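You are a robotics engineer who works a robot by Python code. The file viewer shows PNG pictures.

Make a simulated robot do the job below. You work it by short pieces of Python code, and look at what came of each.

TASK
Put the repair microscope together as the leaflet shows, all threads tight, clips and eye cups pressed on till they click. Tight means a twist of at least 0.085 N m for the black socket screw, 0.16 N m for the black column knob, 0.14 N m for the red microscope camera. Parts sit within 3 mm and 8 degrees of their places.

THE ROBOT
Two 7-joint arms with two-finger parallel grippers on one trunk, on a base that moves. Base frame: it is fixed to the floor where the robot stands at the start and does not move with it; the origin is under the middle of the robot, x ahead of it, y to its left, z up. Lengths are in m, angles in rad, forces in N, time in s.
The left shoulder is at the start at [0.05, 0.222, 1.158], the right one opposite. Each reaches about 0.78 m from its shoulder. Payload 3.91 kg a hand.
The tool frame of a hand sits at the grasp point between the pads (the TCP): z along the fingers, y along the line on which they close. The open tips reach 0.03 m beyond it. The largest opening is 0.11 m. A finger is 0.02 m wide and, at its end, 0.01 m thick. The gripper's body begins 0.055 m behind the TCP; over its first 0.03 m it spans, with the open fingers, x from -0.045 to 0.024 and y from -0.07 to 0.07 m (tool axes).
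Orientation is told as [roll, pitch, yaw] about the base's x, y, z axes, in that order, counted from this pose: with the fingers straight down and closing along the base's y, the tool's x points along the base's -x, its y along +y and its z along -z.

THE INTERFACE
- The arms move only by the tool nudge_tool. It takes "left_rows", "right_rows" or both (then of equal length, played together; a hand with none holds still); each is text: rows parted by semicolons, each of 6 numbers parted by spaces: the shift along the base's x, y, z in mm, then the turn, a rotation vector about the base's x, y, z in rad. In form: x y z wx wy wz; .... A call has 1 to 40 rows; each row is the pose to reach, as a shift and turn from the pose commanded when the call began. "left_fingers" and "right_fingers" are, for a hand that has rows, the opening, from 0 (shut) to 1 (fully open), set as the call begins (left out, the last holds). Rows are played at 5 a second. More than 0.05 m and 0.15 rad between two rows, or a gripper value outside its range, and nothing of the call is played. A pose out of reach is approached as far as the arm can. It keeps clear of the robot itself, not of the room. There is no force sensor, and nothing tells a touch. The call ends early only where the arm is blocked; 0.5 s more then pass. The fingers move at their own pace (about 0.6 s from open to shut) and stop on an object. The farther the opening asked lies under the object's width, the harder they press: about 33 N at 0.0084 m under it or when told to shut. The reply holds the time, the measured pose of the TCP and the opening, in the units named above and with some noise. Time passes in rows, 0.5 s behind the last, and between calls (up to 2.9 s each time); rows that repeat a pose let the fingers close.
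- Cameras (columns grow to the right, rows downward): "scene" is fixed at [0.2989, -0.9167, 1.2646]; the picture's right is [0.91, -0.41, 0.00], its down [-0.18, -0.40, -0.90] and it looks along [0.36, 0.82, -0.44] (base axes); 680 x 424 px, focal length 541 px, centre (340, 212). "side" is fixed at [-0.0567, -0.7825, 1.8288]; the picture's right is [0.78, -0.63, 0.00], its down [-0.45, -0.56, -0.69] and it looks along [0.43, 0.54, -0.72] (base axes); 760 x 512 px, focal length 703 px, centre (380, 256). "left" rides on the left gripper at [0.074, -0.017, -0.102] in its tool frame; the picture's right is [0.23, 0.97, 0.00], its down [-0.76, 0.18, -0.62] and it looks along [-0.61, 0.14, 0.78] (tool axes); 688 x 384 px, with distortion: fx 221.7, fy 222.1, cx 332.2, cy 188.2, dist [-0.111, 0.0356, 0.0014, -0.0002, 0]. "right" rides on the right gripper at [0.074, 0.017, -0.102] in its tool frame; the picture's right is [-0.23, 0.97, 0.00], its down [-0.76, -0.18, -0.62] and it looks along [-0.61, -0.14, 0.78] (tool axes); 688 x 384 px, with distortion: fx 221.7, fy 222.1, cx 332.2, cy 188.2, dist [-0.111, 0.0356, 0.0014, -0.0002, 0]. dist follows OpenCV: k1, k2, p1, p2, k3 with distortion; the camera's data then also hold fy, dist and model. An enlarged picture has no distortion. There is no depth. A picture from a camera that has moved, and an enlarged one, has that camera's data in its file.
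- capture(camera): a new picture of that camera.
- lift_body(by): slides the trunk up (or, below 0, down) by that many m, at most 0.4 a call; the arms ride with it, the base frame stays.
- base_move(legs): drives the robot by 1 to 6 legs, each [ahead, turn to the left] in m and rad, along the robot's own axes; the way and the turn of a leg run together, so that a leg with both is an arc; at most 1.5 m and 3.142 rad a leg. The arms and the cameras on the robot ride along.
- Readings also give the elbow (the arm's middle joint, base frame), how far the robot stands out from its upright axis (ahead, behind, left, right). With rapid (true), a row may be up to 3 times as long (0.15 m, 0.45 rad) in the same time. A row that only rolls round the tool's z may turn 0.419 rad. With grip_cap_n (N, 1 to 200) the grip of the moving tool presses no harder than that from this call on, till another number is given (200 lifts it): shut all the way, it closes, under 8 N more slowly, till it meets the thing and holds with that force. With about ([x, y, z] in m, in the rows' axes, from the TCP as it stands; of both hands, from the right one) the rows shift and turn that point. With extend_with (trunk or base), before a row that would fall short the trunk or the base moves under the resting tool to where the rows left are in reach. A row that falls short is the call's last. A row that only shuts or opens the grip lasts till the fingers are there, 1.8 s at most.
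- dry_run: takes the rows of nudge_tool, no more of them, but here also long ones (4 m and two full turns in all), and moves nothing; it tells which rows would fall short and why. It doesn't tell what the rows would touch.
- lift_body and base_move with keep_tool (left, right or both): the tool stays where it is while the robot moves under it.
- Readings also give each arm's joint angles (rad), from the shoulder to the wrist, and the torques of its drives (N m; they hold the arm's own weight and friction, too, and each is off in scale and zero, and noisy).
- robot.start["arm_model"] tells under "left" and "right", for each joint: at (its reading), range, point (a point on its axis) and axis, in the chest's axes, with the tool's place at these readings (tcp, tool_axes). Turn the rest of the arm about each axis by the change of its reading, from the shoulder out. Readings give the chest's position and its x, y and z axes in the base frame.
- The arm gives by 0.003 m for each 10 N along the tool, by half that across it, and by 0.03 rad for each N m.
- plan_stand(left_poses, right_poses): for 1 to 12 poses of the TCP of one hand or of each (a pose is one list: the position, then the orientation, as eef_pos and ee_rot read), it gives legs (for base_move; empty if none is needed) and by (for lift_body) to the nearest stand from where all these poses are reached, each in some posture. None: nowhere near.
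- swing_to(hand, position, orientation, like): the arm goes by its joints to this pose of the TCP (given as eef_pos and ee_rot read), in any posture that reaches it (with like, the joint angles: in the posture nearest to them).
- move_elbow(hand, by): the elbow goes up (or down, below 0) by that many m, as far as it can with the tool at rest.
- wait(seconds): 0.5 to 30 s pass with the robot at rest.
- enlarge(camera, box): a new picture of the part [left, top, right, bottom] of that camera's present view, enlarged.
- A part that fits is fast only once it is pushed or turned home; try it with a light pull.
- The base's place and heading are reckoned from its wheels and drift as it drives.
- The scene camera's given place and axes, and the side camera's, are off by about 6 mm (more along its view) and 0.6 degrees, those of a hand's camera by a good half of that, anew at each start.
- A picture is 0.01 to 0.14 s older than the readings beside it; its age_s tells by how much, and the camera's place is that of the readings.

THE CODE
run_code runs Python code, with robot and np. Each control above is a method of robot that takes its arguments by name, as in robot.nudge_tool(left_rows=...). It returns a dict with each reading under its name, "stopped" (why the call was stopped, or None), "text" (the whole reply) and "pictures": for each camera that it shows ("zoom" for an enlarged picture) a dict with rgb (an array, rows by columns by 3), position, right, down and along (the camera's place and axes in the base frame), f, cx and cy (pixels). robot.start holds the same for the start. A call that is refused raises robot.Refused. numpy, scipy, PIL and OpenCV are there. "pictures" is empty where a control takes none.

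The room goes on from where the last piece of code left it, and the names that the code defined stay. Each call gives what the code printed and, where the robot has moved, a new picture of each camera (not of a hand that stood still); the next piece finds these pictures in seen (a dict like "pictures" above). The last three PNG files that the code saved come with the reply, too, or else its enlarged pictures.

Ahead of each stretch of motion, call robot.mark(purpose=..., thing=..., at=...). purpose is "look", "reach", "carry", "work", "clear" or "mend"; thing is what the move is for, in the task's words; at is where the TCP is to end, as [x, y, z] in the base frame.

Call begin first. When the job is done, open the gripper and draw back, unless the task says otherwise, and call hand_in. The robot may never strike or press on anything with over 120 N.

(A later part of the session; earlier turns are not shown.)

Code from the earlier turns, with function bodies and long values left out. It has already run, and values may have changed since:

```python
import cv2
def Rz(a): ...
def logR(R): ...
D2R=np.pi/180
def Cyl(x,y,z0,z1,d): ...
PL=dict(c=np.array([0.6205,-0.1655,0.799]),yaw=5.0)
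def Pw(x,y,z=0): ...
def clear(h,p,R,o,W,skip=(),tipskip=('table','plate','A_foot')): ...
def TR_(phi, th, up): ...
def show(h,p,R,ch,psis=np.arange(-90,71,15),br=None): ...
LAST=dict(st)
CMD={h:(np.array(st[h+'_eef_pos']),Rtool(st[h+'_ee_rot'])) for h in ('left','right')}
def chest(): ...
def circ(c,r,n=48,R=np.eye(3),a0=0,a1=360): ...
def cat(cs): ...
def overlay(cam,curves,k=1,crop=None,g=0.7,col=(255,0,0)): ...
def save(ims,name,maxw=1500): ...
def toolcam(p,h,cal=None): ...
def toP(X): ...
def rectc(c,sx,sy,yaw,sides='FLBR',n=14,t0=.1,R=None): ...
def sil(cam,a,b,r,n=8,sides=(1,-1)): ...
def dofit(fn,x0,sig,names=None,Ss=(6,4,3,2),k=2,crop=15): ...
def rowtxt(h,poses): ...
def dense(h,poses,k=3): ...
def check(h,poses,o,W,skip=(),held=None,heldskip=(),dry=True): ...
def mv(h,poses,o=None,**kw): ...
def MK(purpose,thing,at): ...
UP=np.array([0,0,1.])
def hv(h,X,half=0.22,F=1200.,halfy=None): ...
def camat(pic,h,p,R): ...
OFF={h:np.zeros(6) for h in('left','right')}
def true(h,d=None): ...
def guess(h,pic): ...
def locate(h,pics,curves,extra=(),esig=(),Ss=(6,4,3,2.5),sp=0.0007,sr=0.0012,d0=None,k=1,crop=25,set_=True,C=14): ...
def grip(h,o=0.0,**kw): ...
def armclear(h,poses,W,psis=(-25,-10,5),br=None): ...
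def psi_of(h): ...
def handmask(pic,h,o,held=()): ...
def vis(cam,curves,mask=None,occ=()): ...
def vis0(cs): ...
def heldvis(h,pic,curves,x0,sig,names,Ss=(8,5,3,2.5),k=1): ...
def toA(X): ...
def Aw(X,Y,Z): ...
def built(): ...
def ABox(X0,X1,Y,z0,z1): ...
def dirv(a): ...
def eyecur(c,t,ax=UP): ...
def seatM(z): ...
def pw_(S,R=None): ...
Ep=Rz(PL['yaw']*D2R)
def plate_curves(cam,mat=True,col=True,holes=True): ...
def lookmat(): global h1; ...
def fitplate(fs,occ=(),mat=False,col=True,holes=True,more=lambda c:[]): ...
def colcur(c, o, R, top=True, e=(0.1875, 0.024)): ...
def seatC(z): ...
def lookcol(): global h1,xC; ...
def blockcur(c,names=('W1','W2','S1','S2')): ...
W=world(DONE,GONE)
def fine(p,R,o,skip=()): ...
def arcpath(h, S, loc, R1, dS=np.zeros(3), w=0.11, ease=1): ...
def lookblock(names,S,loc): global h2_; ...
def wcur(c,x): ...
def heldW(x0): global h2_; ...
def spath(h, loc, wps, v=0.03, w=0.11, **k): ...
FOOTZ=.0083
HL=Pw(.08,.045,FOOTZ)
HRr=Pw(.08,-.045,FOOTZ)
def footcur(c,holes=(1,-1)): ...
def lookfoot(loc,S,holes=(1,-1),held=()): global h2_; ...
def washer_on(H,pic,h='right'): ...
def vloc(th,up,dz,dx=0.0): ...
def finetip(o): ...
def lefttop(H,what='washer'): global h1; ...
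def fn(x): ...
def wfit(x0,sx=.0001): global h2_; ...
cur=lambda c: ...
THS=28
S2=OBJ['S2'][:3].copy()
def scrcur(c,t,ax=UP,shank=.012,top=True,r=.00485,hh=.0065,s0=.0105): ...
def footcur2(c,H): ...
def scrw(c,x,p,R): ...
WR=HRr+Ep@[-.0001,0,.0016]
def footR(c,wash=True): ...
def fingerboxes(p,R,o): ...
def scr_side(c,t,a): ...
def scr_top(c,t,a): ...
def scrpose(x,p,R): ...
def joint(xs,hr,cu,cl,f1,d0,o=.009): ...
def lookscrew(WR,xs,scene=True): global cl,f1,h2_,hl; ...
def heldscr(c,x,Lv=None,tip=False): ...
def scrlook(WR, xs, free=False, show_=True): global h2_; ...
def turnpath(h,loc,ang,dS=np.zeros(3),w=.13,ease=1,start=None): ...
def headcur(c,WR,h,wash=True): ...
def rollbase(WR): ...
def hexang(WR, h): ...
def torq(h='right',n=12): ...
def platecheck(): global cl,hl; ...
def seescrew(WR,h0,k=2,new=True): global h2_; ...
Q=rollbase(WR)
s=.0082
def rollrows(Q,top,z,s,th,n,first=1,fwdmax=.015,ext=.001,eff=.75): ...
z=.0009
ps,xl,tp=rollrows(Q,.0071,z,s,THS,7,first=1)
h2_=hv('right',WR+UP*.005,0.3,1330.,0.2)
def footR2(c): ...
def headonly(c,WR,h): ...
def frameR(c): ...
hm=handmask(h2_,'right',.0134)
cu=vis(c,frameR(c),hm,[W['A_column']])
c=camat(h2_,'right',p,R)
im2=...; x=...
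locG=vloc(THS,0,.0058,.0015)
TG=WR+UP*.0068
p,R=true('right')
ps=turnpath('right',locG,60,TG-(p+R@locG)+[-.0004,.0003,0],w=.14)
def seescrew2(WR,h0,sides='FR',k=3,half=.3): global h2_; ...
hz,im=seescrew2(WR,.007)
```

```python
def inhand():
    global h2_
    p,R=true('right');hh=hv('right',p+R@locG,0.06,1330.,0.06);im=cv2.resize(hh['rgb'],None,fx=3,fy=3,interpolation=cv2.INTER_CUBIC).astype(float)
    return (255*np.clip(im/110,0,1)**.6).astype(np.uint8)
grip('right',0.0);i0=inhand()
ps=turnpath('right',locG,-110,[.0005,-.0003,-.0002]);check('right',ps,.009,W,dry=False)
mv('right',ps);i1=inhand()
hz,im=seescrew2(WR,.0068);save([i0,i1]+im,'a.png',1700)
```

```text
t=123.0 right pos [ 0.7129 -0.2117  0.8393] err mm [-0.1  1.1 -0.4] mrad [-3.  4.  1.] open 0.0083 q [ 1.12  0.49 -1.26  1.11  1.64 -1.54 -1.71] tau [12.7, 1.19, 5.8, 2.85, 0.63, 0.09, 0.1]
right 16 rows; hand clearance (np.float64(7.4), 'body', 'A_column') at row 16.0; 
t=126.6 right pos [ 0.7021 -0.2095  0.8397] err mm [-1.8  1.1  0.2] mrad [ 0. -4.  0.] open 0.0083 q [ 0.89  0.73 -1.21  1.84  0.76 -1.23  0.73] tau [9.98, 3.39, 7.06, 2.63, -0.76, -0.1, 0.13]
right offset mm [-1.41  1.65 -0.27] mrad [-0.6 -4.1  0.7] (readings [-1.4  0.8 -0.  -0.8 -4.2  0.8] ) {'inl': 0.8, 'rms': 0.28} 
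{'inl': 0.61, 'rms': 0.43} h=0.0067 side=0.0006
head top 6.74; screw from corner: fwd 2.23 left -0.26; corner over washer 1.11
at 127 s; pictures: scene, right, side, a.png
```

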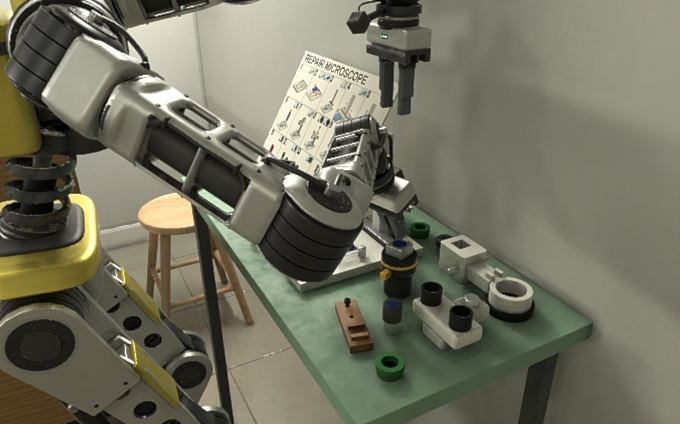

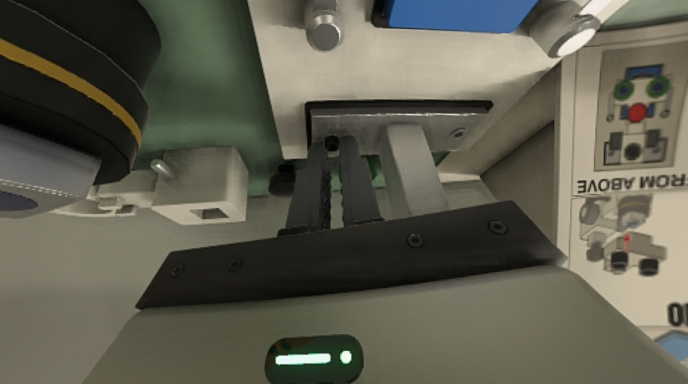

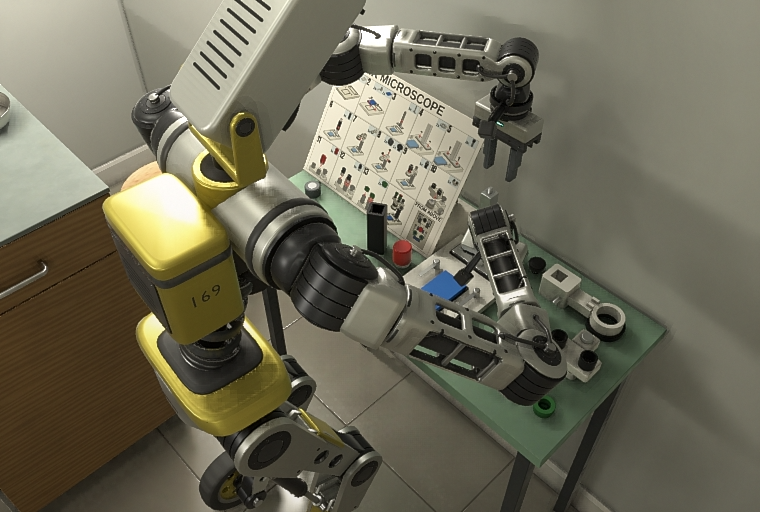

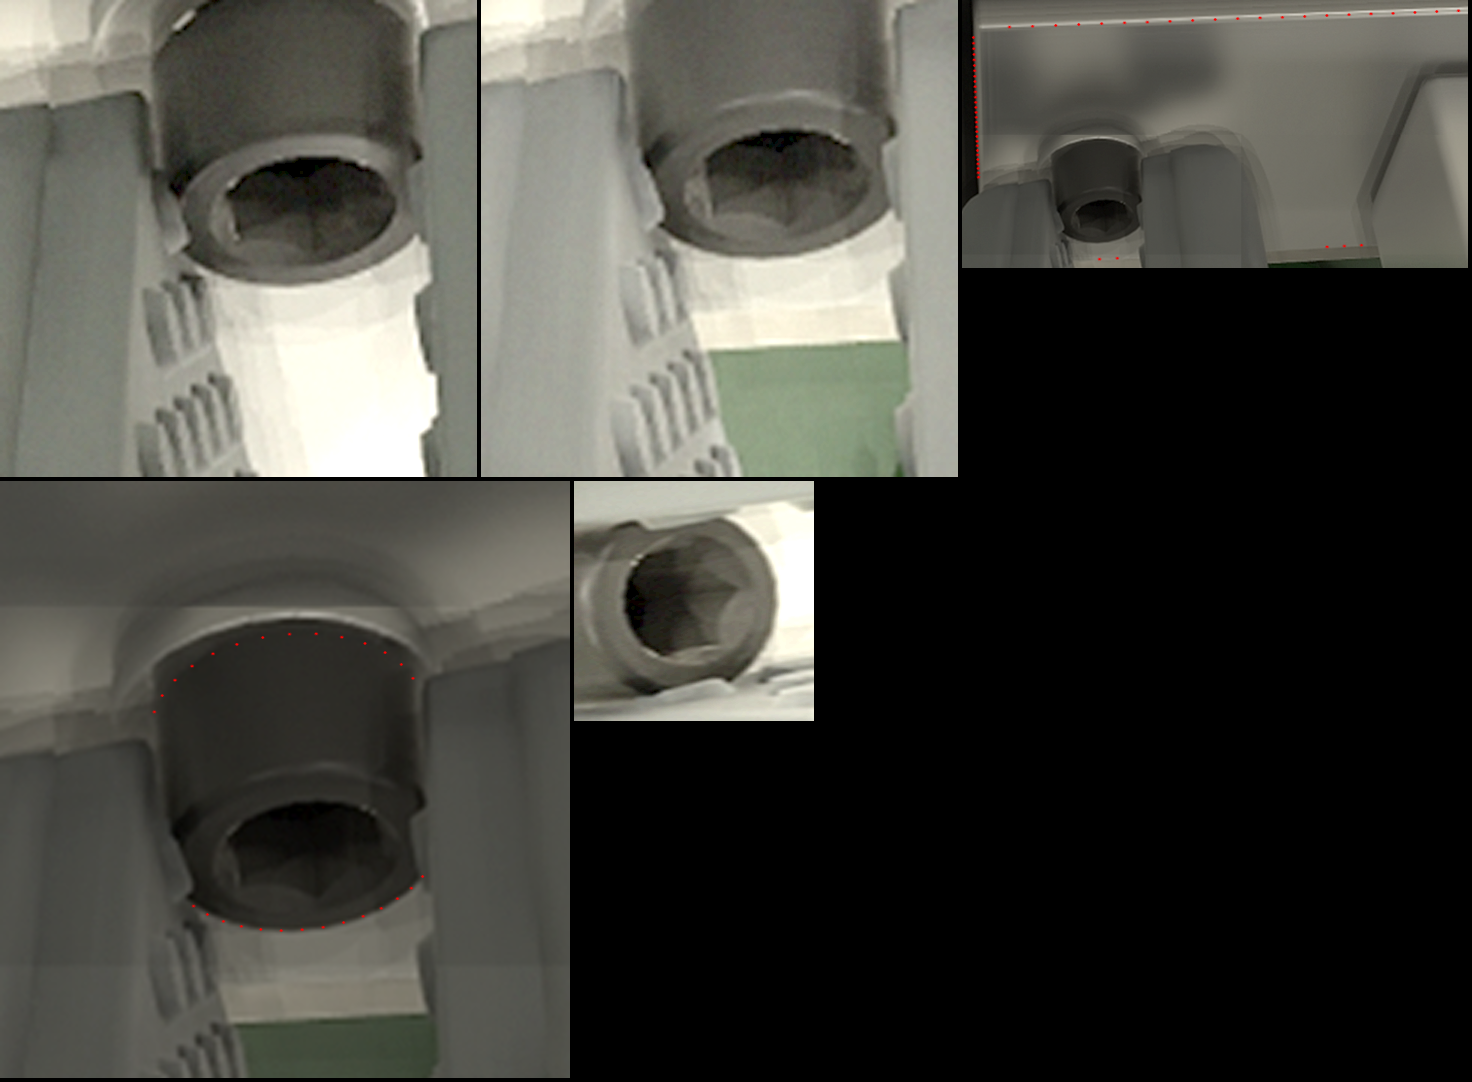

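```python
def stroke(ang,back_dS,dS,loc,o=.0135,wb=.145,wf=.135,h='right'):
    grip(h,o,quiet=True)
    mv(h,turnpath(h,loc,ang,back_dS,w=wb),quiet=True)
    grip(h,0.0);i0=inhand()
    mv(h,turnpath(h,loc,-ang,dS,w=wf));i1=inhand()
    return [i0,i1]
def inhand():
    p,R=true('right');hh=hv('right',p+R@locG-UP*.002,0.06,1330.,0.07);im=cv2.resize(hh['rgb'],None,fx=3,fy=3,interpolation=cv2.INTER_CUBIC).astype(float)
    g=np.percentile(im[im.shape[0]//3:2*im.shape[0]//3,im.shape[1]//3:2*im.shape[1]//3],50)
    return (255*np.clip(im/(3.2*g),0,1)**.7).astype(np.uint8)
ii=stroke(110,[-.0005,.0003,.0001],[-.0004,.0005,-.0002],locG);save(ii,'a.png')
```

```text
t=131.1 right pos [ 0.7124 -0.2119  0.8399] err mm [-0.6  0.9  0.3] mrad [ 1.  3. -1.] open 0.0083 q [ 1.12  0.49 -1.26  1.11  1.64 -1.54 -1.72] tau [12.88, 0.9, 5.75, 2.68, 0.47, 0.21, 0.11]
t=134.7 right pos [ 0.7036 -0.2105  0.839 ] err mm [ 0.6 -0.7 -0.4] mrad [-4. -1. -4.] open 0.0083 q [ 0.92  0.73 -1.24  1.84  0.77 -1.22  0.75] tau [9.38, 1.01, 6.53, 3.96, -0.13, 0.5, 0.11]
at 135 s; pictures: scene, side, a.png
```

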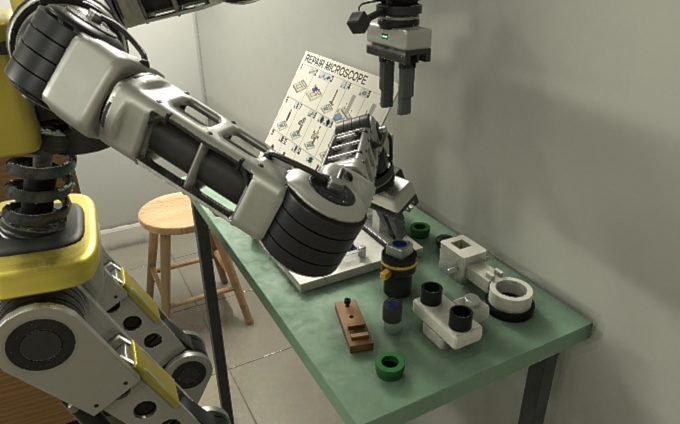

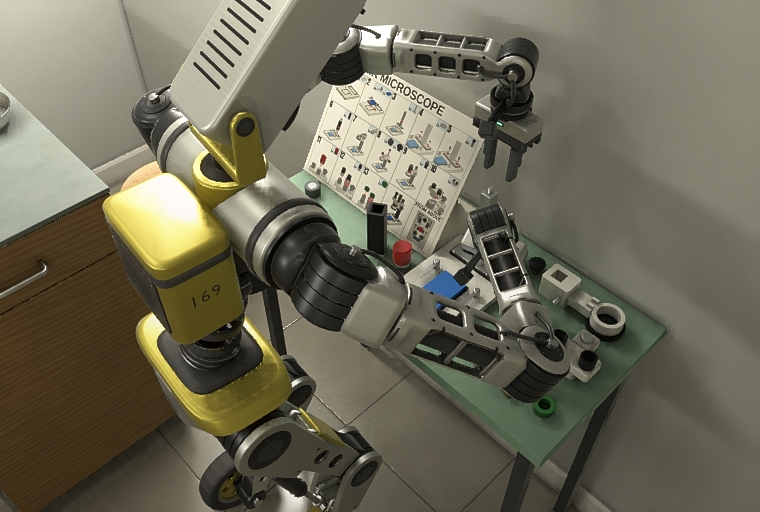

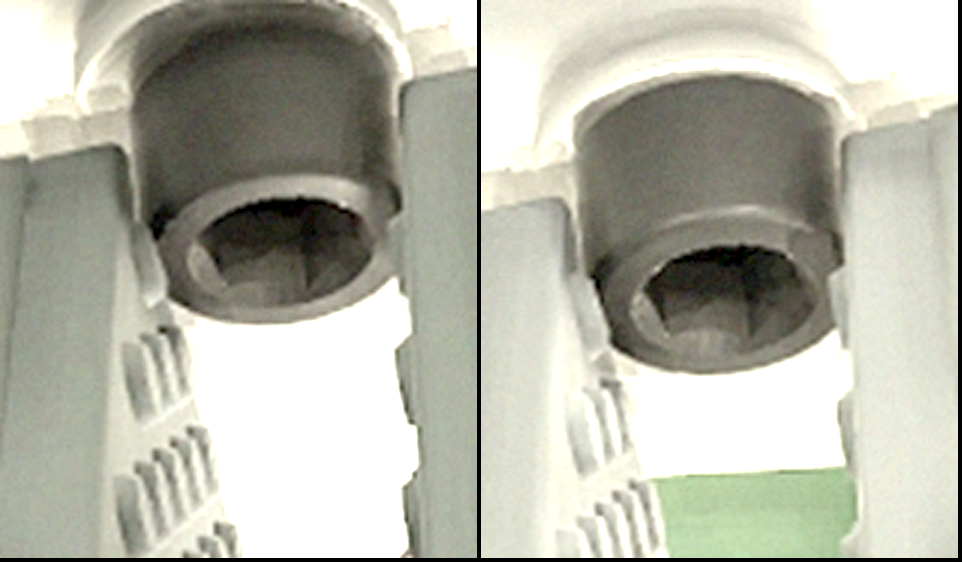

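```python
def inhand():
    p,R=CMD['right'];hh=hv('right',p+R@(locG+[0,0,.001]),0.06,1330.,0.07);im=cv2.resize(hh['rgb'],None,fx=3,fy=3,interpolation=cv2.INTER_CUBIC).astype(float)
    g=np.percentile(im[im.shape[0]//3:2*im.shape[0]//3,im.shape[1]//3:2*im.shape[1]//3],50)
    return (255*np.clip(im/(3.2*g),0,1)**.7).astype(np.uint8)
grip('right',.0135,quiet=True)
mv('right',turnpath('right',locG,110,[.0001,-.0002,.0001],w=.145),quiet=True)
grip('right',0.0);ii=[inhand()]
mv('right',turnpath('right',locG,-55,[0,.0001,0],w=.135));ii.append(inhand())
mv('right',turnpath('right',locG,-55,[0,.0001,-.0001],w=.135));ii.append(inhand())
save(ii,'a.png')
```

```text
t=139.4 right pos [ 0.7121 -0.2115  0.8395] err mm [-0.6  1.   0. ] mrad [3. 2. 4.] open 0.0084 q [ 1.14  0.5  -1.29  1.11  1.67 -1.52 -1.73] tau [12.51, 1.56, 5.88, 2.89, 0.58, 0.1, 0.1]
t=141.7 right pos [ 0.7071 -0.2133  0.8396] err mm [-0.2  0.3  0.1] mrad [ 0. -2.  1.] open 0.0084 q [ 1.02  0.76 -1.28  1.58  1.44 -1.08 -0.6 ] tau [10.11, 2.01, 6.03, 2.96, 0.61, 0.1, 0.01]
t=143.8 right pos [ 0.7038 -0.2089  0.8397] err mm [0.7 0.9 0.3] mrad [-1. -3.  2.] open 0.0084 q [ 0.94  0.74 -1.28  1.84  0.78 -1.2   0.76] tau [9.46, 1.04, 6.26, 3.84, 0.01, 0.5, 0.17]
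at 144 s; pictures: scene, side, a.png
```

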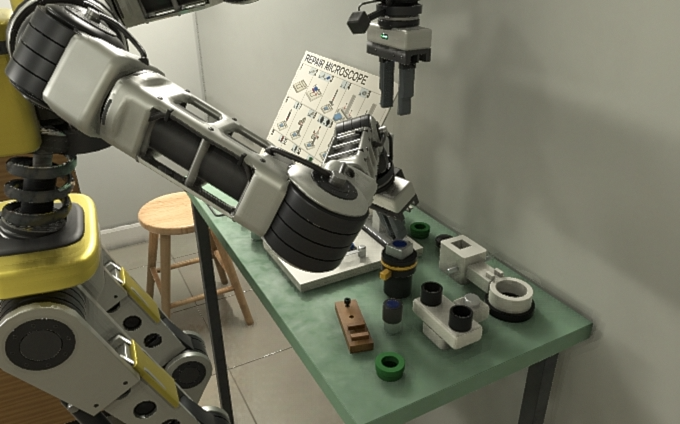

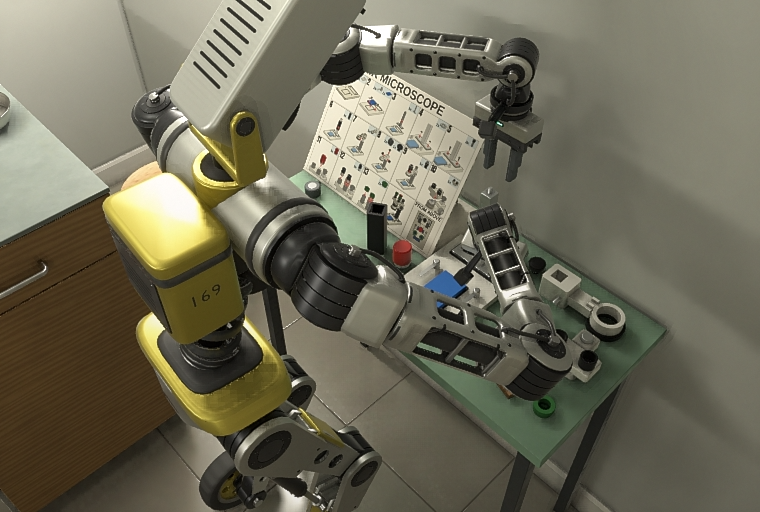

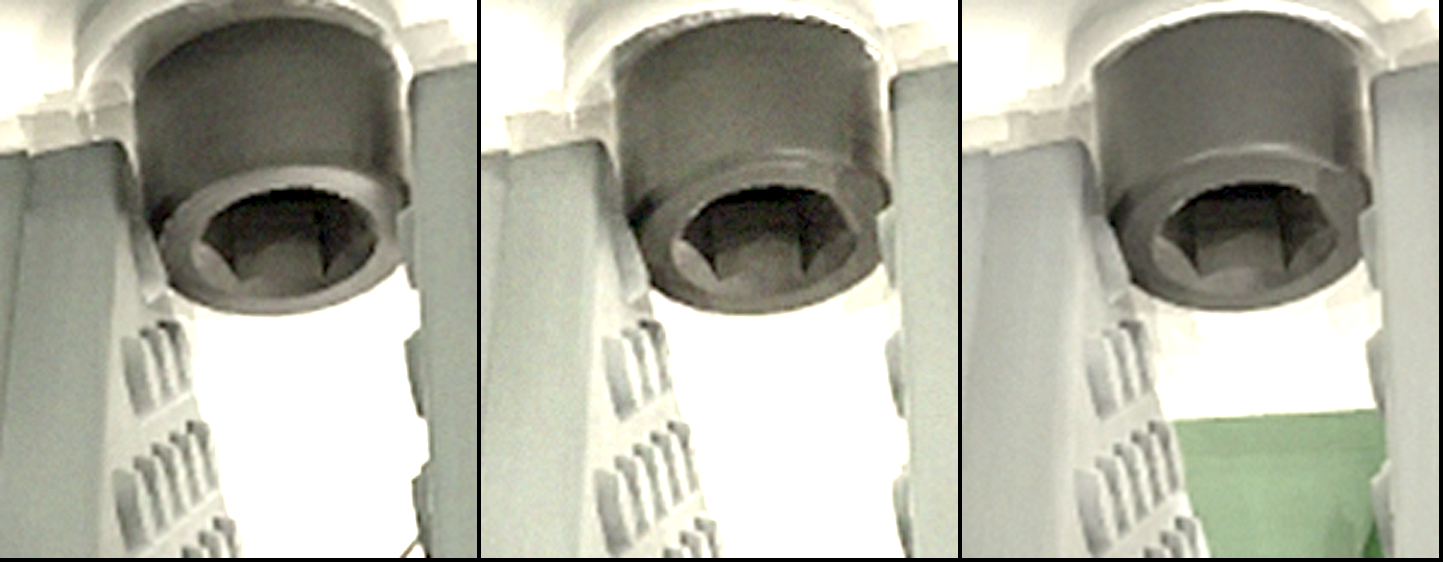

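```python
grip('right',.0135,quiet=True)
mv('right',turnpath('right',locG,90,[.0002,-.0001,-.0001],w=.145),quiet=True)
hz,im=seescrew2(WR,.0062)
grip('right',0.0);ii=[inhand()]
mv('right',turnpath('right',locG,-90,[0,.0001,0],w=.135));ii.append(inhand())
save(ii+im[1:2],'a.png',1700)
```

```text
right offset mm [ 0.5  -0.43 -0.02] mrad [ 3.1 -0.3 -1.7] (readings [-0.1 -0.5 -0.1  3.   0.  -2. ] ) {'inl': 0.83, 'rms': 0.45} 
{'inl': 0.72, 'rms': 0.57} h=0.0059 side=-0.0000
head top 5.92; screw from corner: fwd 2.40 left 0.07; corner over washer 1.16
t=147.9 right pos [ 0.7119 -0.2139  0.8388] err mm [ 0.8 -0.5 -0.5] mrad [ 2.  2. -2.] open 0.0083 q [ 1.11  0.62 -1.3   1.29  1.67 -1.34 -1.35] tau [12.11, 1.78, 6.2, 2.86, 0.55, 0.14, 0.09]
t=151.1 right pos [ 0.7035 -0.2083  0.8398] err mm [0.2 1.5 0.5] mrad [ 1. -4.  1.] open 0.0086 q [ 0.96  0.74 -1.3   1.84  0.78 -1.19  0.78] tau [9.27, 1.21, 6.01, 3.81, 0.11, 0.37, 0.15]
at 151 s; pictures: scene, side, a.png
```

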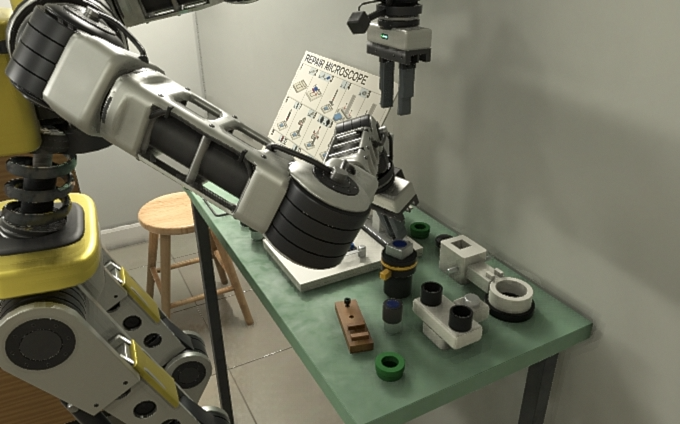

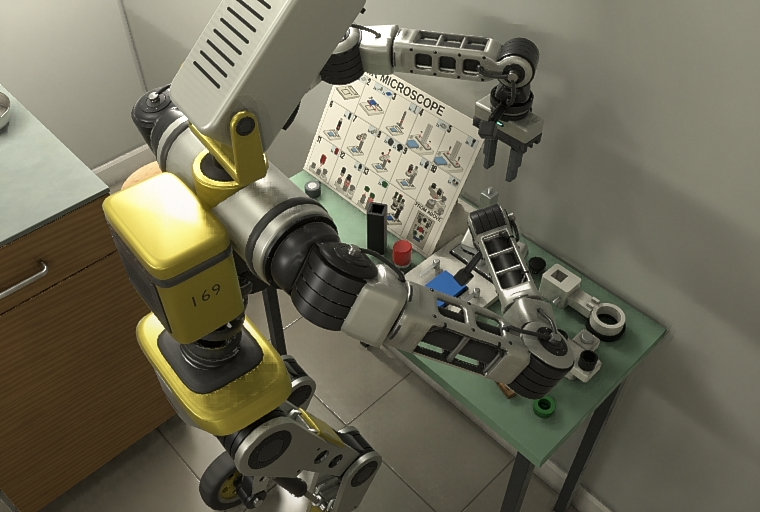

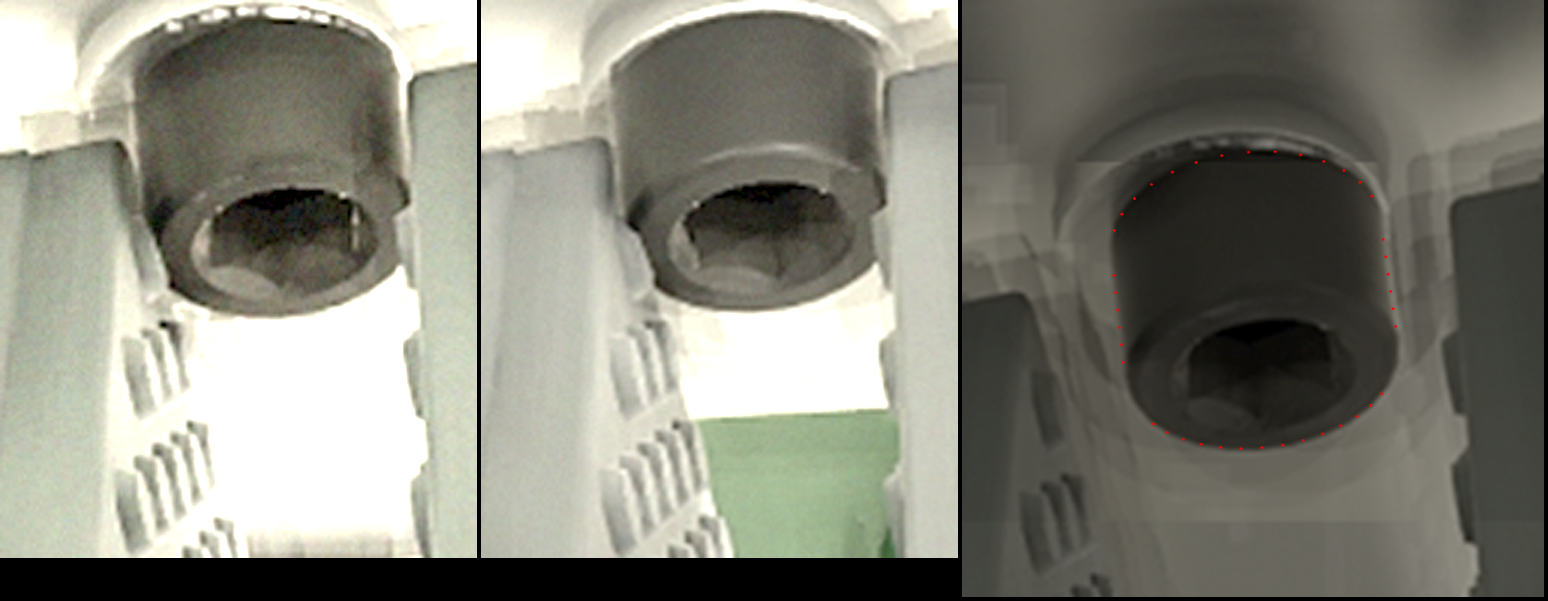

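```python
grip('right',.0135,quiet=True)
mv('right',turnpath('right',locG,25,[0,0,0],w=.145),quiet=True)
grip('right',0.0);ii=[inhand()]
mv('right',turnpath('right',locG,-25,[0,0,0],w=.12));ii.append(inhand())
save(ii,'a.png',1700)
```

```text
t=153.6 right pos [ 0.7045 -0.2107  0.8397] err mm [-0.2  1.3  0.4] mrad [-2. -3. -1.] open 0.0087 q [ 1.    0.79 -1.32  1.77  1.07 -1.02  0.19] tau [9.71, 1.86, 6.25, 3.41, 0.18, 0.47, 0.12]
t=155.0 right pos [ 0.7033 -0.2099  0.8387] err mm [ 0.  -0.1 -0.6] mrad [-1. -2.  5.] open 0.0084 q [ 0.96  0.74 -1.31  1.84  0.79 -1.18  0.77] tau [9.81, 0.87, 5.96, 3.39, 0.19, 0.33, 0.19]
at 155 s; pictures: scene, side, a.png
```

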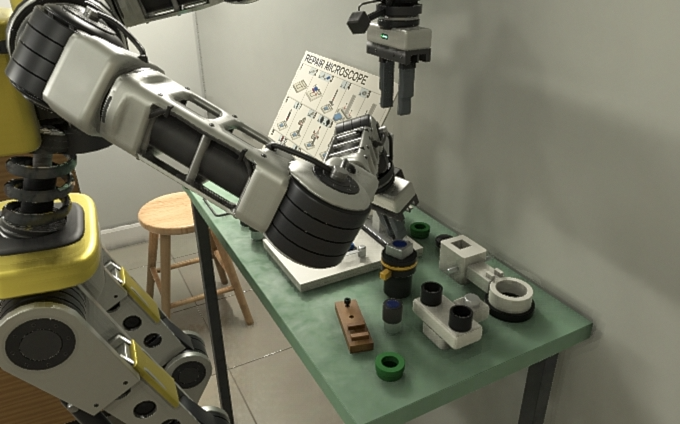

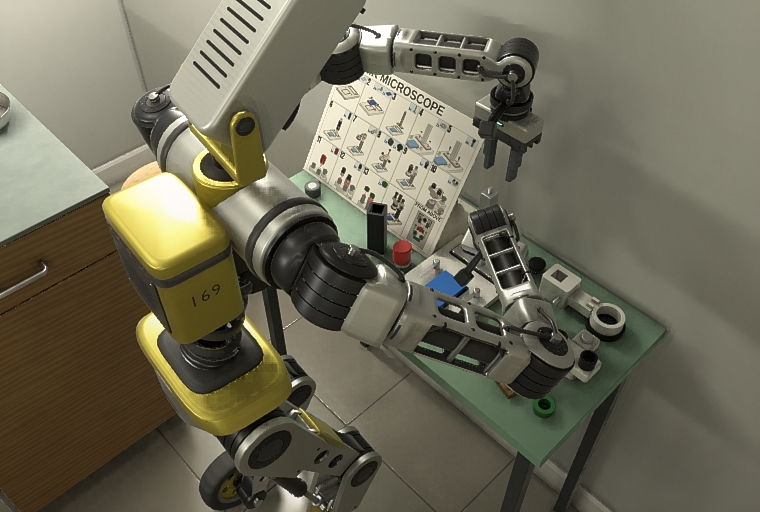

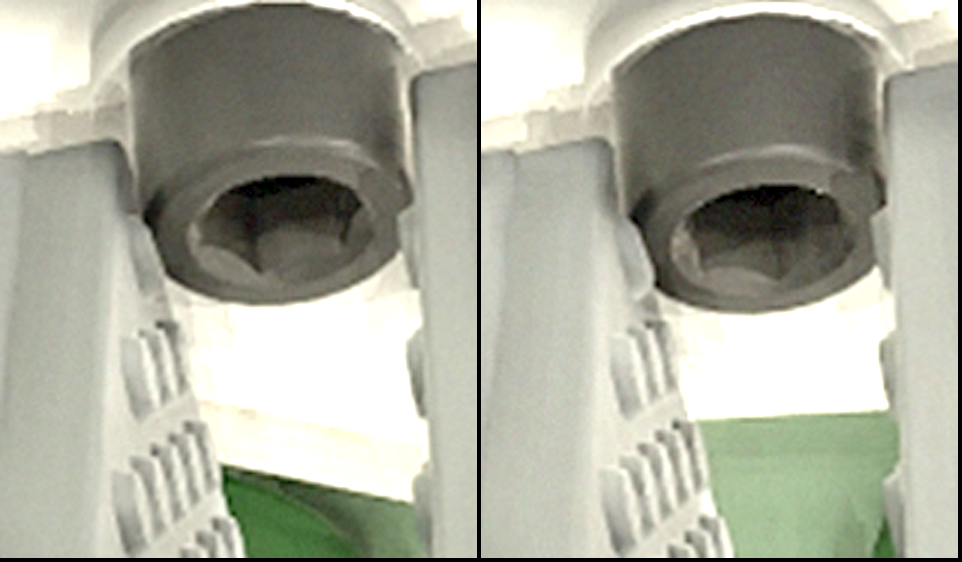

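```python
WL=HL+UP*.0016
W['A_scrR']=Cyl(HRr[0],HRr[1],HRr[2],HRr[2]+.008,.01);W.pop('scr1',None)
for th in (40,43,45):
    print(th)
    for phi in (166,170,175,185,195,205,210):
        R=TR_(phi,th,0);f=-dirv(phi);l=np.cross(UP,f);cor=np.array([.01,0,.03])
        a=clear('right',WL+UP*.001-R@cor,R,.0135,W);b=clear('right',WL+UP*.02-R@cor,R,.009,W)
        print('  ',phi,(float(a[0]),)+a[1:],(float(b[0]),)+b[1:])
    for phi in (182,187,192):
        R=TR_(phi,th,0);f=-dirv(phi);l=np.cross(UP,f)
        print('  roll',phi,[(float(a[0]),a[2]) for a in [clear('right',WL+UP*.001-f*dx+l*s_-R@cor,R,.0145,W) for dx in(-.008,.009) for s_ in(-.003,.003)]])
for phi in (235,245,255,265):
    R=TR_(phi,45,0);p=S2-R@vloc(45,0,.007,0);print(phi,clear('right',p,R,.018,W,skip=('scr2',)),fine(p,R,.018,('S1','S2','W1','W2')));show('right',p,R,chest(),[-25,-10,5],br=-1)
for phi in (170,205):
    R=TR_(phi,45,0);show('right',WL-R@cor,R,chest(),[-25,-10,5,20],br=-1)
print(psi_of('right'),LAST['right_elbow'])
```

```text
40
   166 (4.7, 'finger', 'leaf') (9.2, 'finger', 'leaf')
   170 (7.0, 'finger', 'leaf') (10.8, 'finger', 'leaf')
   175 (9.5, 'finger', 'leaf') (12.9, 'finger', 'leaf')
   185 (12.0, 'finger', 'A_column') (13.6, 'body', 'A_column')
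   195 (7.8, 'body', 'A_column') (7.8, 'body', 'A_column')
   205 (-0.5, 'body', 'A_column') (-0.5, 'body', 'A_column')
   210 (-2.8, 'body', 'A_column') (-2.8, 'body', 'A_column')
  roll 182 [(7.5, 'A_column'), (9.8, 'leaf'), (9.2, 'A_column'), (9.4, 'leaf')]
  roll 187 [(5.3, 'A_column'), (7.8, 'A_column'), (8.2, 'A_column'), (11.6, 'leaf')]
  roll 192 [(3.2, 'A_column'), (3.1, 'A_column'), (7.0, 'A_column'), (12.9, 'leaf')]
43
   166 (4.5, 'finger', 'leaf') (8.9, 'finger', 'leaf')
   170 (6.6, 'finger', 'leaf') (10.5, 'finger', 'leaf')
   175 (9.3, 'finger', 'leaf') (12.8, 'finger', 'leaf')
   185 (12.0, 'finger', 'A_column') (14.3, 'finger', 'A_column')
   195 (9.5, 'finger', 'A_column') (11.8, 'finger', 'A_column')
   205 (3.6, 'body', 'A_column') (3.6, 'body', 'A_column')
   210 (1.3, 'body', 'A_column') (1.3, 'body', 'A_column')
  roll 182 [(8.4, 'A_column'), (9.8, 'leaf'), (9.6, 'A_column'), (9.4, 'leaf')]
  roll 187 [(8.1, 'A_column'), (11.4, 'leaf'), (8.1, 'A_column'), (11.6, 'leaf')]
  roll 192 [(5.9, 'A_column'), (7.6, 'A_column'), (6.9, 'A_column'), (12.9, 'A_column')]
45
   166 (4.4, 'finger', 'leaf') (8.6, 'finger', 'leaf')
   170 (6.3, 'finger', 'leaf') (10.3, 'finger', 'leaf')
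   175 (9.2, 'finger', 'leaf') (12.7, 'finger', 'leaf')
   185 (12.0, 'finger', 'A_column') (14.3, 'finger', 'A_column')
   195 (9.6, 'finger', 'A_column') (11.8, 'finger', 'A_column')
   205 (6.1, 'finger', 'A_column') (6.6, 'body', 'A_column')
   210 (3.6, 'body', 'A_column') (3.6, 'body', 'A_column')
  roll 182 [(8.4, 'A_column'), (9.7, 'leaf'), (10.0, 'A_column'), (9.3, 'leaf')]
  roll 187 [(8.1, 'A_column'), (11.4, 'leaf'), (8.2, 'A_column'), (11.7, 'leaf')]
  roll 192 [(7.0, 'A_column'), (10.6, 'A_column'), (7.0, 'A_column'), (13.0, 'A_column')]
235 (np.float64(6.7), 'tip', 'block') {'r1': 55.8, 'r2': 33.1}
   0.42 4 -24 [-0.55  1.19  0.01  2.09  1.55 -0.62 -0.8 ] [ 0.23 -0.57  1.05]
   0.42 4 -9 [-0.47  1.42 -0.21  2.09  1.69 -0.39 -0.83] [ 0.27 -0.59  1.1 ]
245 (np.float64(6.7), 'tip', 'block') {'r1': 58.6, 'r2': 35.9}
   0.51 4 -24 [-0.41  1.19 -0.07  2.01  1.73 -0.76 -1.07] [ 0.25 -0.57  1.05]
   0.51 4 -9 [-0.22  1.41 -0.4   2.01  1.94 -0.55 -1.16] [ 0.28 -0.59  1.1 ]
   0.17 3 4 [ 1.64  1.47 -2.4   2.01  2.32 -0.36 -1.43] [ 0.32 -0.59  1.15]
255 (np.float64(6.7), 'tip', 'block') {'r1': 61.8, 'r2': 39.0}
   0.6 4 -24 [-0.24  1.19 -0.19  1.92  1.82 -0.92 -1.26] [ 0.27 -0.57  1.04]
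   0.6 4 -9 [ 0.06  1.38 -0.63  1.92  2.04 -0.72 -1.36] [ 0.29 -0.59  1.09]
   0.41 3 4 [ 1.44  1.43 -2.15  1.92  2.37 -0.54 -1.58] [ 0.33 -0.59  1.14]
265 (np.float64(6.7), 'tip', 'block') {'r1': 60.8, 'r2': 38.2}
   0.69 4 -24 [-0.05  1.17 -0.32  1.83  1.87 -1.08 -1.41] [ 0.29 -0.57  1.04]
   0.69 4 -9 [ 0.31  1.34 -0.83  1.83  2.09 -0.89 -1.51] [ 0.31 -0.58  1.08]
   0.5 5 4 [ 1.32  1.38 -1.99  1.83  2.37 -0.72 -1.68] [ 0.34 -0.58  1.13]
   0.4 6 -24 [ 0.64  0.28 -1.18  1.79 -0.07 -1.6   1.33] [ 0.45 -0.36  0.93]
   0.41 6 -9 [ 0.84  0.33 -1.41  1.79  0.1  -1.6   1.54] [ 0.49 -0.37  0.97]
   0.44 6 4 [ 1.06  0.34 -1.65  1.79  0.26 -1.56  1.74] [ 0.52 -0.37  1.02]
   0.51 6 20 [ 1.26  0.3  -1.88  1.79  0.41 -1.49  1.94] [ 0.55 -0.36  1.07]
   0.6 4 -24 [ 0.59  0.54 -1.08  1.92  0.25 -1.11  0.77] [ 0.43 -0.43  0.94]
   0.6 4 -9 [ 0.83  0.61 -1.37  1.92  0.29 -1.05  1.01] [ 0.46 -0.45  0.99]
   0.6 4 4 [ 1.09  0.62 -1.67  1.92  0.3  -0.98  1.25] [ 0.5  -0.45  1.04]
   0.6 4 20 [ 1.34  0.57 -1.97  1.92  0.3  -0.92  1.51] [ 0.52 -0.44  1.09]
-12 [0.4654, -0.4789, 1.0286]
at 155 s; pictures: none, as the robot has not moved
```

```python
THS=45;locS=vloc(THS,0,.007,0.0);RSl=TR_(180,THS,0).T
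OFF['right']=np.array([.0002,.0,-.0008,0,0,0.001])
p,R=true('right');S_=p+R@locS
RS=TR_(250,THS,0)
wps=[(S_+Ep@[-.012,-.002,.022],R),([0.645,-0.228,0.85],TR_(218,34,0)),([0.585,-0.285,0.84],TR_(243,42,0)),(S2+UP*.026,RS),(S2+UP*.010,RS)]
ps=spath('right',locS,wps)
d=robot.dry_run(right_rows=rowtxt('right',ps))['text'];print(d,len(ps))
print([(float(a[0]),a[1],a[2]) for a in [clear('right',p,R_,.018,W) for p,R_ in dense('right',ps,2)]])
armclear('right',ps,W)
for p,R_ in ps[::2]: show('right',p,R_,chest(),[-12],br=-1)
```

```text
every row is in reach 13
[(4.0, 'tip', 'A_scrR'), (5.2, 'tip', 'A_scrR'), (11.0, 'body', 'A_column'), (13.0, 'finger', 'A_column'), (14.9, 'tip', 'A_column'), (20.1, 'tip', 'A_column'), (27.8, 'tip', 'A_column'), (26.8, 'tip', 'A_clipR'), (26.0, 'tip', 'A_clipR'), (27.3, 'finger', 'zoom'), (23.9, 'finger', 'zoom'), (21.4, 'finger', 'zoom'), (18.8, 'finger', 'zoom'), (17.8, 'finger', 'zoom'), (17.8, 'finger', 'zoom'), (18.7, 'finger', 'zoom'), (20.3, 'finger', 'zoom'), (23.0, 'finger', 'zoom'), (25.1, 'finger', 'zoom'), (29.1, 'finger', 'zoom'), (31.8, 'tip', 'zoom'), (24.5, 'tip', 'scr2'), (17.8, 'tip', 'scr2'), (12.0, 'tip', 'scr2'), (8.7, 'tip', 'scr2'), (5.8, 'tip', 'scr2')]
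arm {-25: ((54, 'A_column', 0), (0.32, 4, 6)), -10: ((54, 'A_column', 0), (0.32, 4, 6)), 5: ((54, 'A_column', 0), (0.06, 3, 11))}
   0.65 4 -11 [ 0.96  0.75 -1.29  1.86  0.79 -1.21  0.78] [ 0.46 -0.48  1.03]
   0.49 4 -11 [ 0.92  0.87 -1.25  2.02  0.81 -1.17  0.7 ] [ 0.44 -0.51  1.04]
   0.36 4 -11 [ 0.79  1.03 -1.16  2.15  0.85 -1.02  0.48] [ 0.4  -0.54  1.05]
   0.32 4 -11 [ 0.58  1.19 -0.99  2.19  1.04 -0.82  0.11] [ 0.35 -0.57  1.06]
   0.35 4 -11 [ 0.26  1.31 -0.71  2.16  1.39 -0.69 -0.43] [ 0.31 -0.58  1.08]
   0.46 4 -11 [-0.24  1.38 -0.26  2.05  1.85 -0.69 -1.06] [ 0.28 -0.59  1.09]
   0.53 4 -11 [-0.23  1.38 -0.32  1.99  1.96 -0.68 -1.22] [ 0.28 -0.59  1.09]
at 155 s; pictures: scene, side
```

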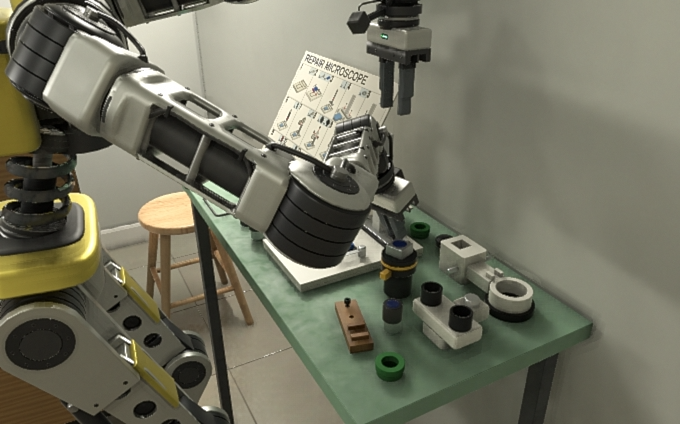

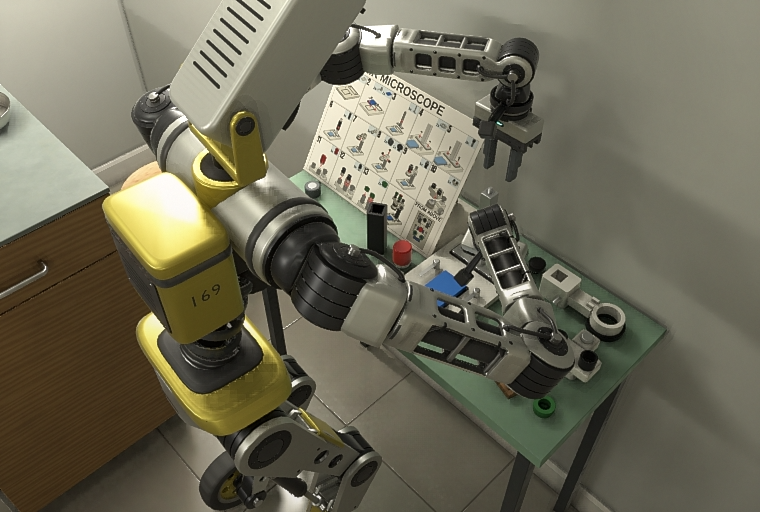

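```python
MK('clear','black socket screw',CMD['right'][0]);grip('right',.018,quiet=True)
MK('reach','black socket screw',S2-RS@locS);mv('right',ps)
h2_=hv('right',S2,0.15,1330.,0.15)
e,im=locate('right',h2_,lambda c,e:scrcur(c,S2,shank=.0125,hh=.0061,s0=.009),k=3,crop=50,C=20)
p,R=true('right');print((p+R@locS-S2)*1000, logR(R@RS.T))
c1,im2=lefttop(HRr);pl,Rl=true('left');save(im+[overlay(c1,[circ(WR,.006,16),circ(WR+UP*.006,.00485,12)],5,25),overlay(c1,[circ(WL,.006,16),circ(WL,.00325,12)],5,25)],'a.png',1700)
```

```text
t=158.6 right pos [ 0.5582 -0.3453  0.8373] err mm [-0.6  1.3  1. ] mrad [-3. -1. -2.] open 0.0184 q [ 0.72  1.5  -1.38  1.99  2.16 -0.52 -1.35] tau [3.98, 6.43, 5.26, 2.51, 0.4, 0.15, 0.13]
right offset mm [-0.37  0.15 -1.37] mrad [-3.9 -2.3 -1.6] (readings [-1.1  0.8 -0.3 -3.7 -2.3 -1.5] ) {'inl': 0.82, 'rms': 0.37} 
[-0.4824  0.056   9.3877] [-0.0039 -0.0023 -0.0026]
left offset mm [ 1.09 -0.45  0.49] mrad [0.4 4.5 5.8] (readings [0.9 0.2 1.6 0.9 4.7 5.3] ) {'inl': 0.84, 'rms': 0.37}
at 159 s; pictures: scene, right, side, a.png
```

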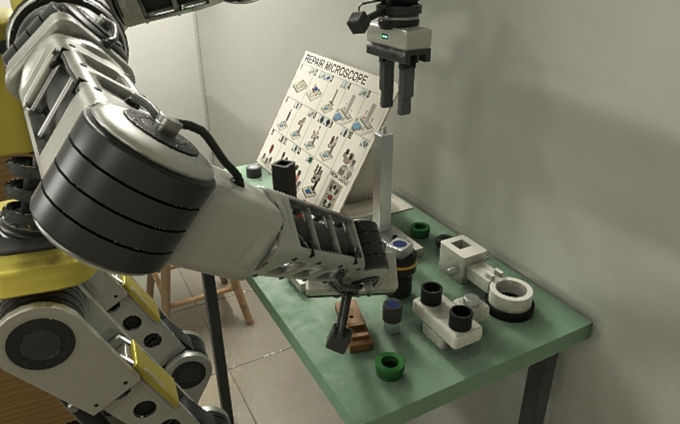

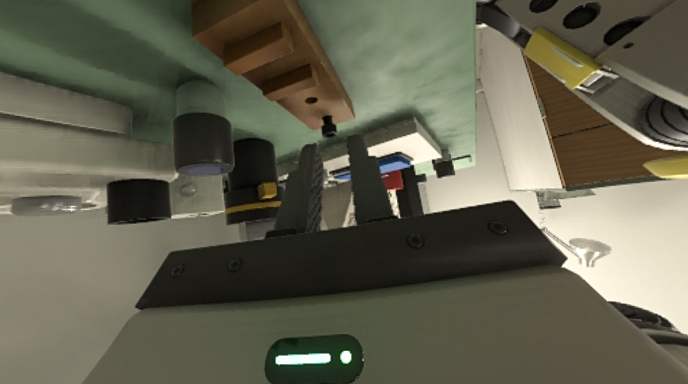

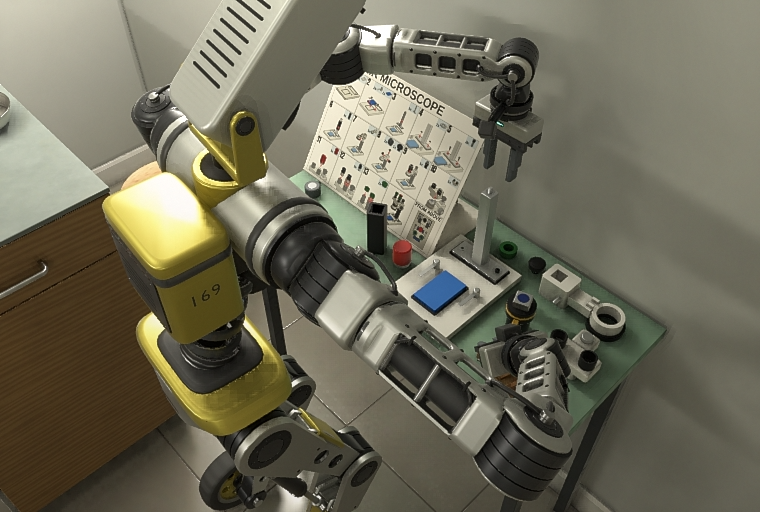

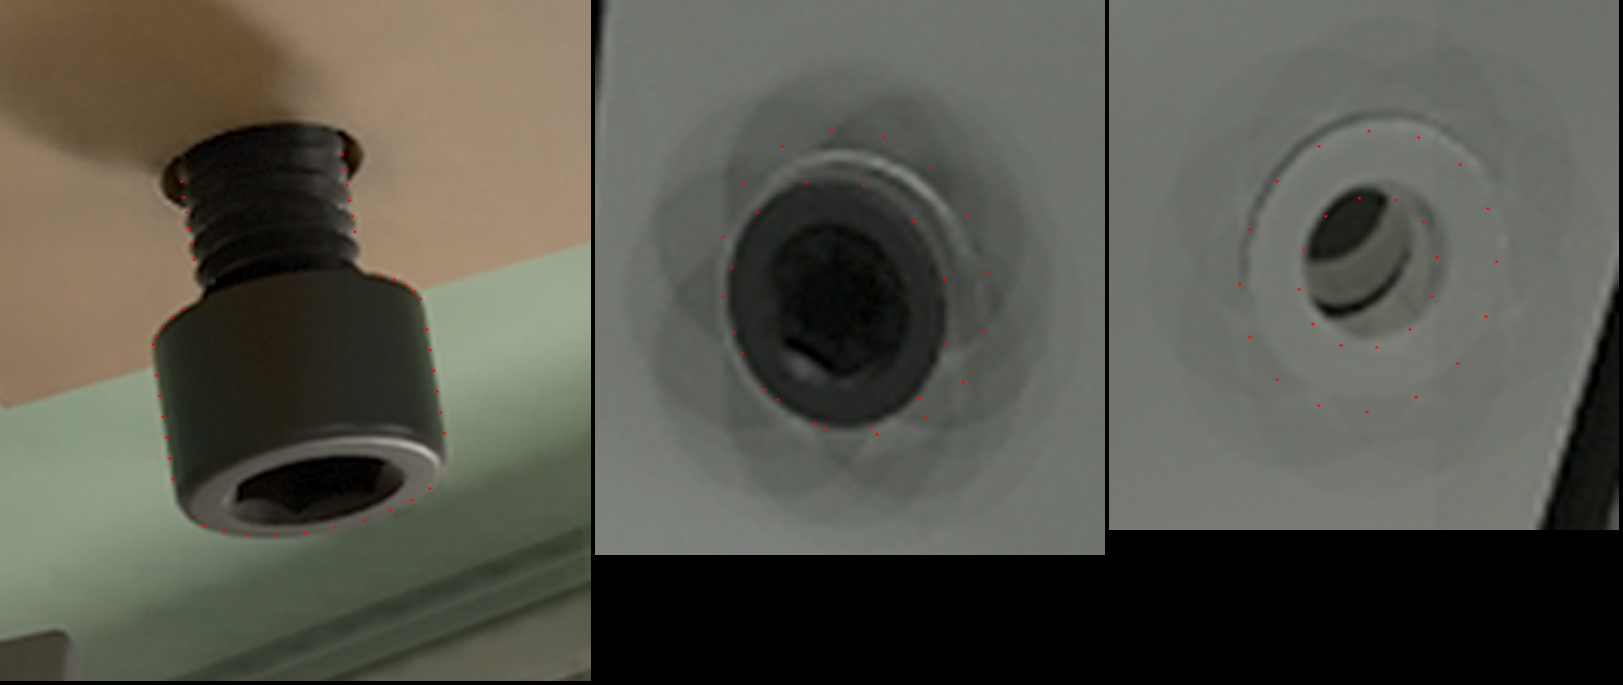

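```python
ps=spath('right',locS,[(S2+UP*.004,RS),(S2,RS)],v=.008,ease=1)
mv('right',ps)
h2_=hv('right',S2,0.15,1330.,0.15)
e,im=locate('right',h2_,lambda c,e:scrcur(c,S2,shank=.0125,hh=.0061,s0=.009),k=2,crop=50,C=20)
p,R=true('right');err=R.T@(p+R@locS-S2);print(err*1000)
if np.abs(err).max()<.0011:
    grip('right',0.0)
    p0,R0c=CMD['right']
    MK('carry','black socket screw',HL+UP*.05)
    mv('right',[(p0+UP*z,R0c) for z in (.004,.012,.021,.026)])
    p,R=true('right');h2_=hv('right',p+R@locS-UP*.01,0.14,1330.,0.16);ct=toolcam(h2_,'right');LV=.0195
    xs,im2=dofit(lambda x:[(ct,cat(heldscr(ct,x,tip=True)))],[*(locS-err),0,0,.0216],[.0005,.0003,.0005,.03,.01,.0003],'x y z pitch roll L',Ss=(6,3,2),k=3,crop=25);im+=im2
    print(RSl.T@(xs[:3]-locS)*1000)
save(im,'a.png')
```

```text
t=159.5 right pos [ 0.5588 -0.3465  0.8259] err mm [-0.6  0.2 -0.9] mrad [-4.  5.  5.] open 0.0184 q [ 0.71  1.48 -1.38  1.96  2.18 -0.53 -1.38] tau [3.97, 6.6, 5.34, 2.5, 0.45, 0.19, 0.08]
right offset mm [-0.28 -0.22 -1.26] mrad [-3.7  4.4  4.1] (readings [-0.8  0.3 -1.  -3.7  4.5  4.1] ) {'inl': 0.68, 'rms': 0.42} 
[ 0.1993  0.0141 -0.3152]
t=160.1 right pos [ 0.5605 -0.3463  0.8266] err mm [ 1.1  0.4 -0.2] mrad [-4.  5.  5.] open 0.0089 q [ 0.71  1.48 -1.38  1.96  2.18 -0.54 -1.38] tau [4.64, 6.47, 5.42, 2.59, 0.45, 0.13, 0.1]
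t=161.3 right pos [ 0.5602 -0.3469  0.8516] err mm [ 0.8 -0.2 -1.2] mrad [-4.  5.  5.] open 0.0089 q [ 0.74  1.52 -1.35  2.02  2.16 -0.57 -1.31] tau [3.88, 7.13, 5.44, 2.65, 0.58, 0.25, 0.03]
{'inl': 0.53, 'rms': 0.55} x=0.0046 y=-0.0000 z=0.0253 pitch=0.0236 roll=0.0050 L=0.0217
[ 0.4743 -0.0077  0.1683]
at 161 s; pictures: scene, right, side, a.png
```

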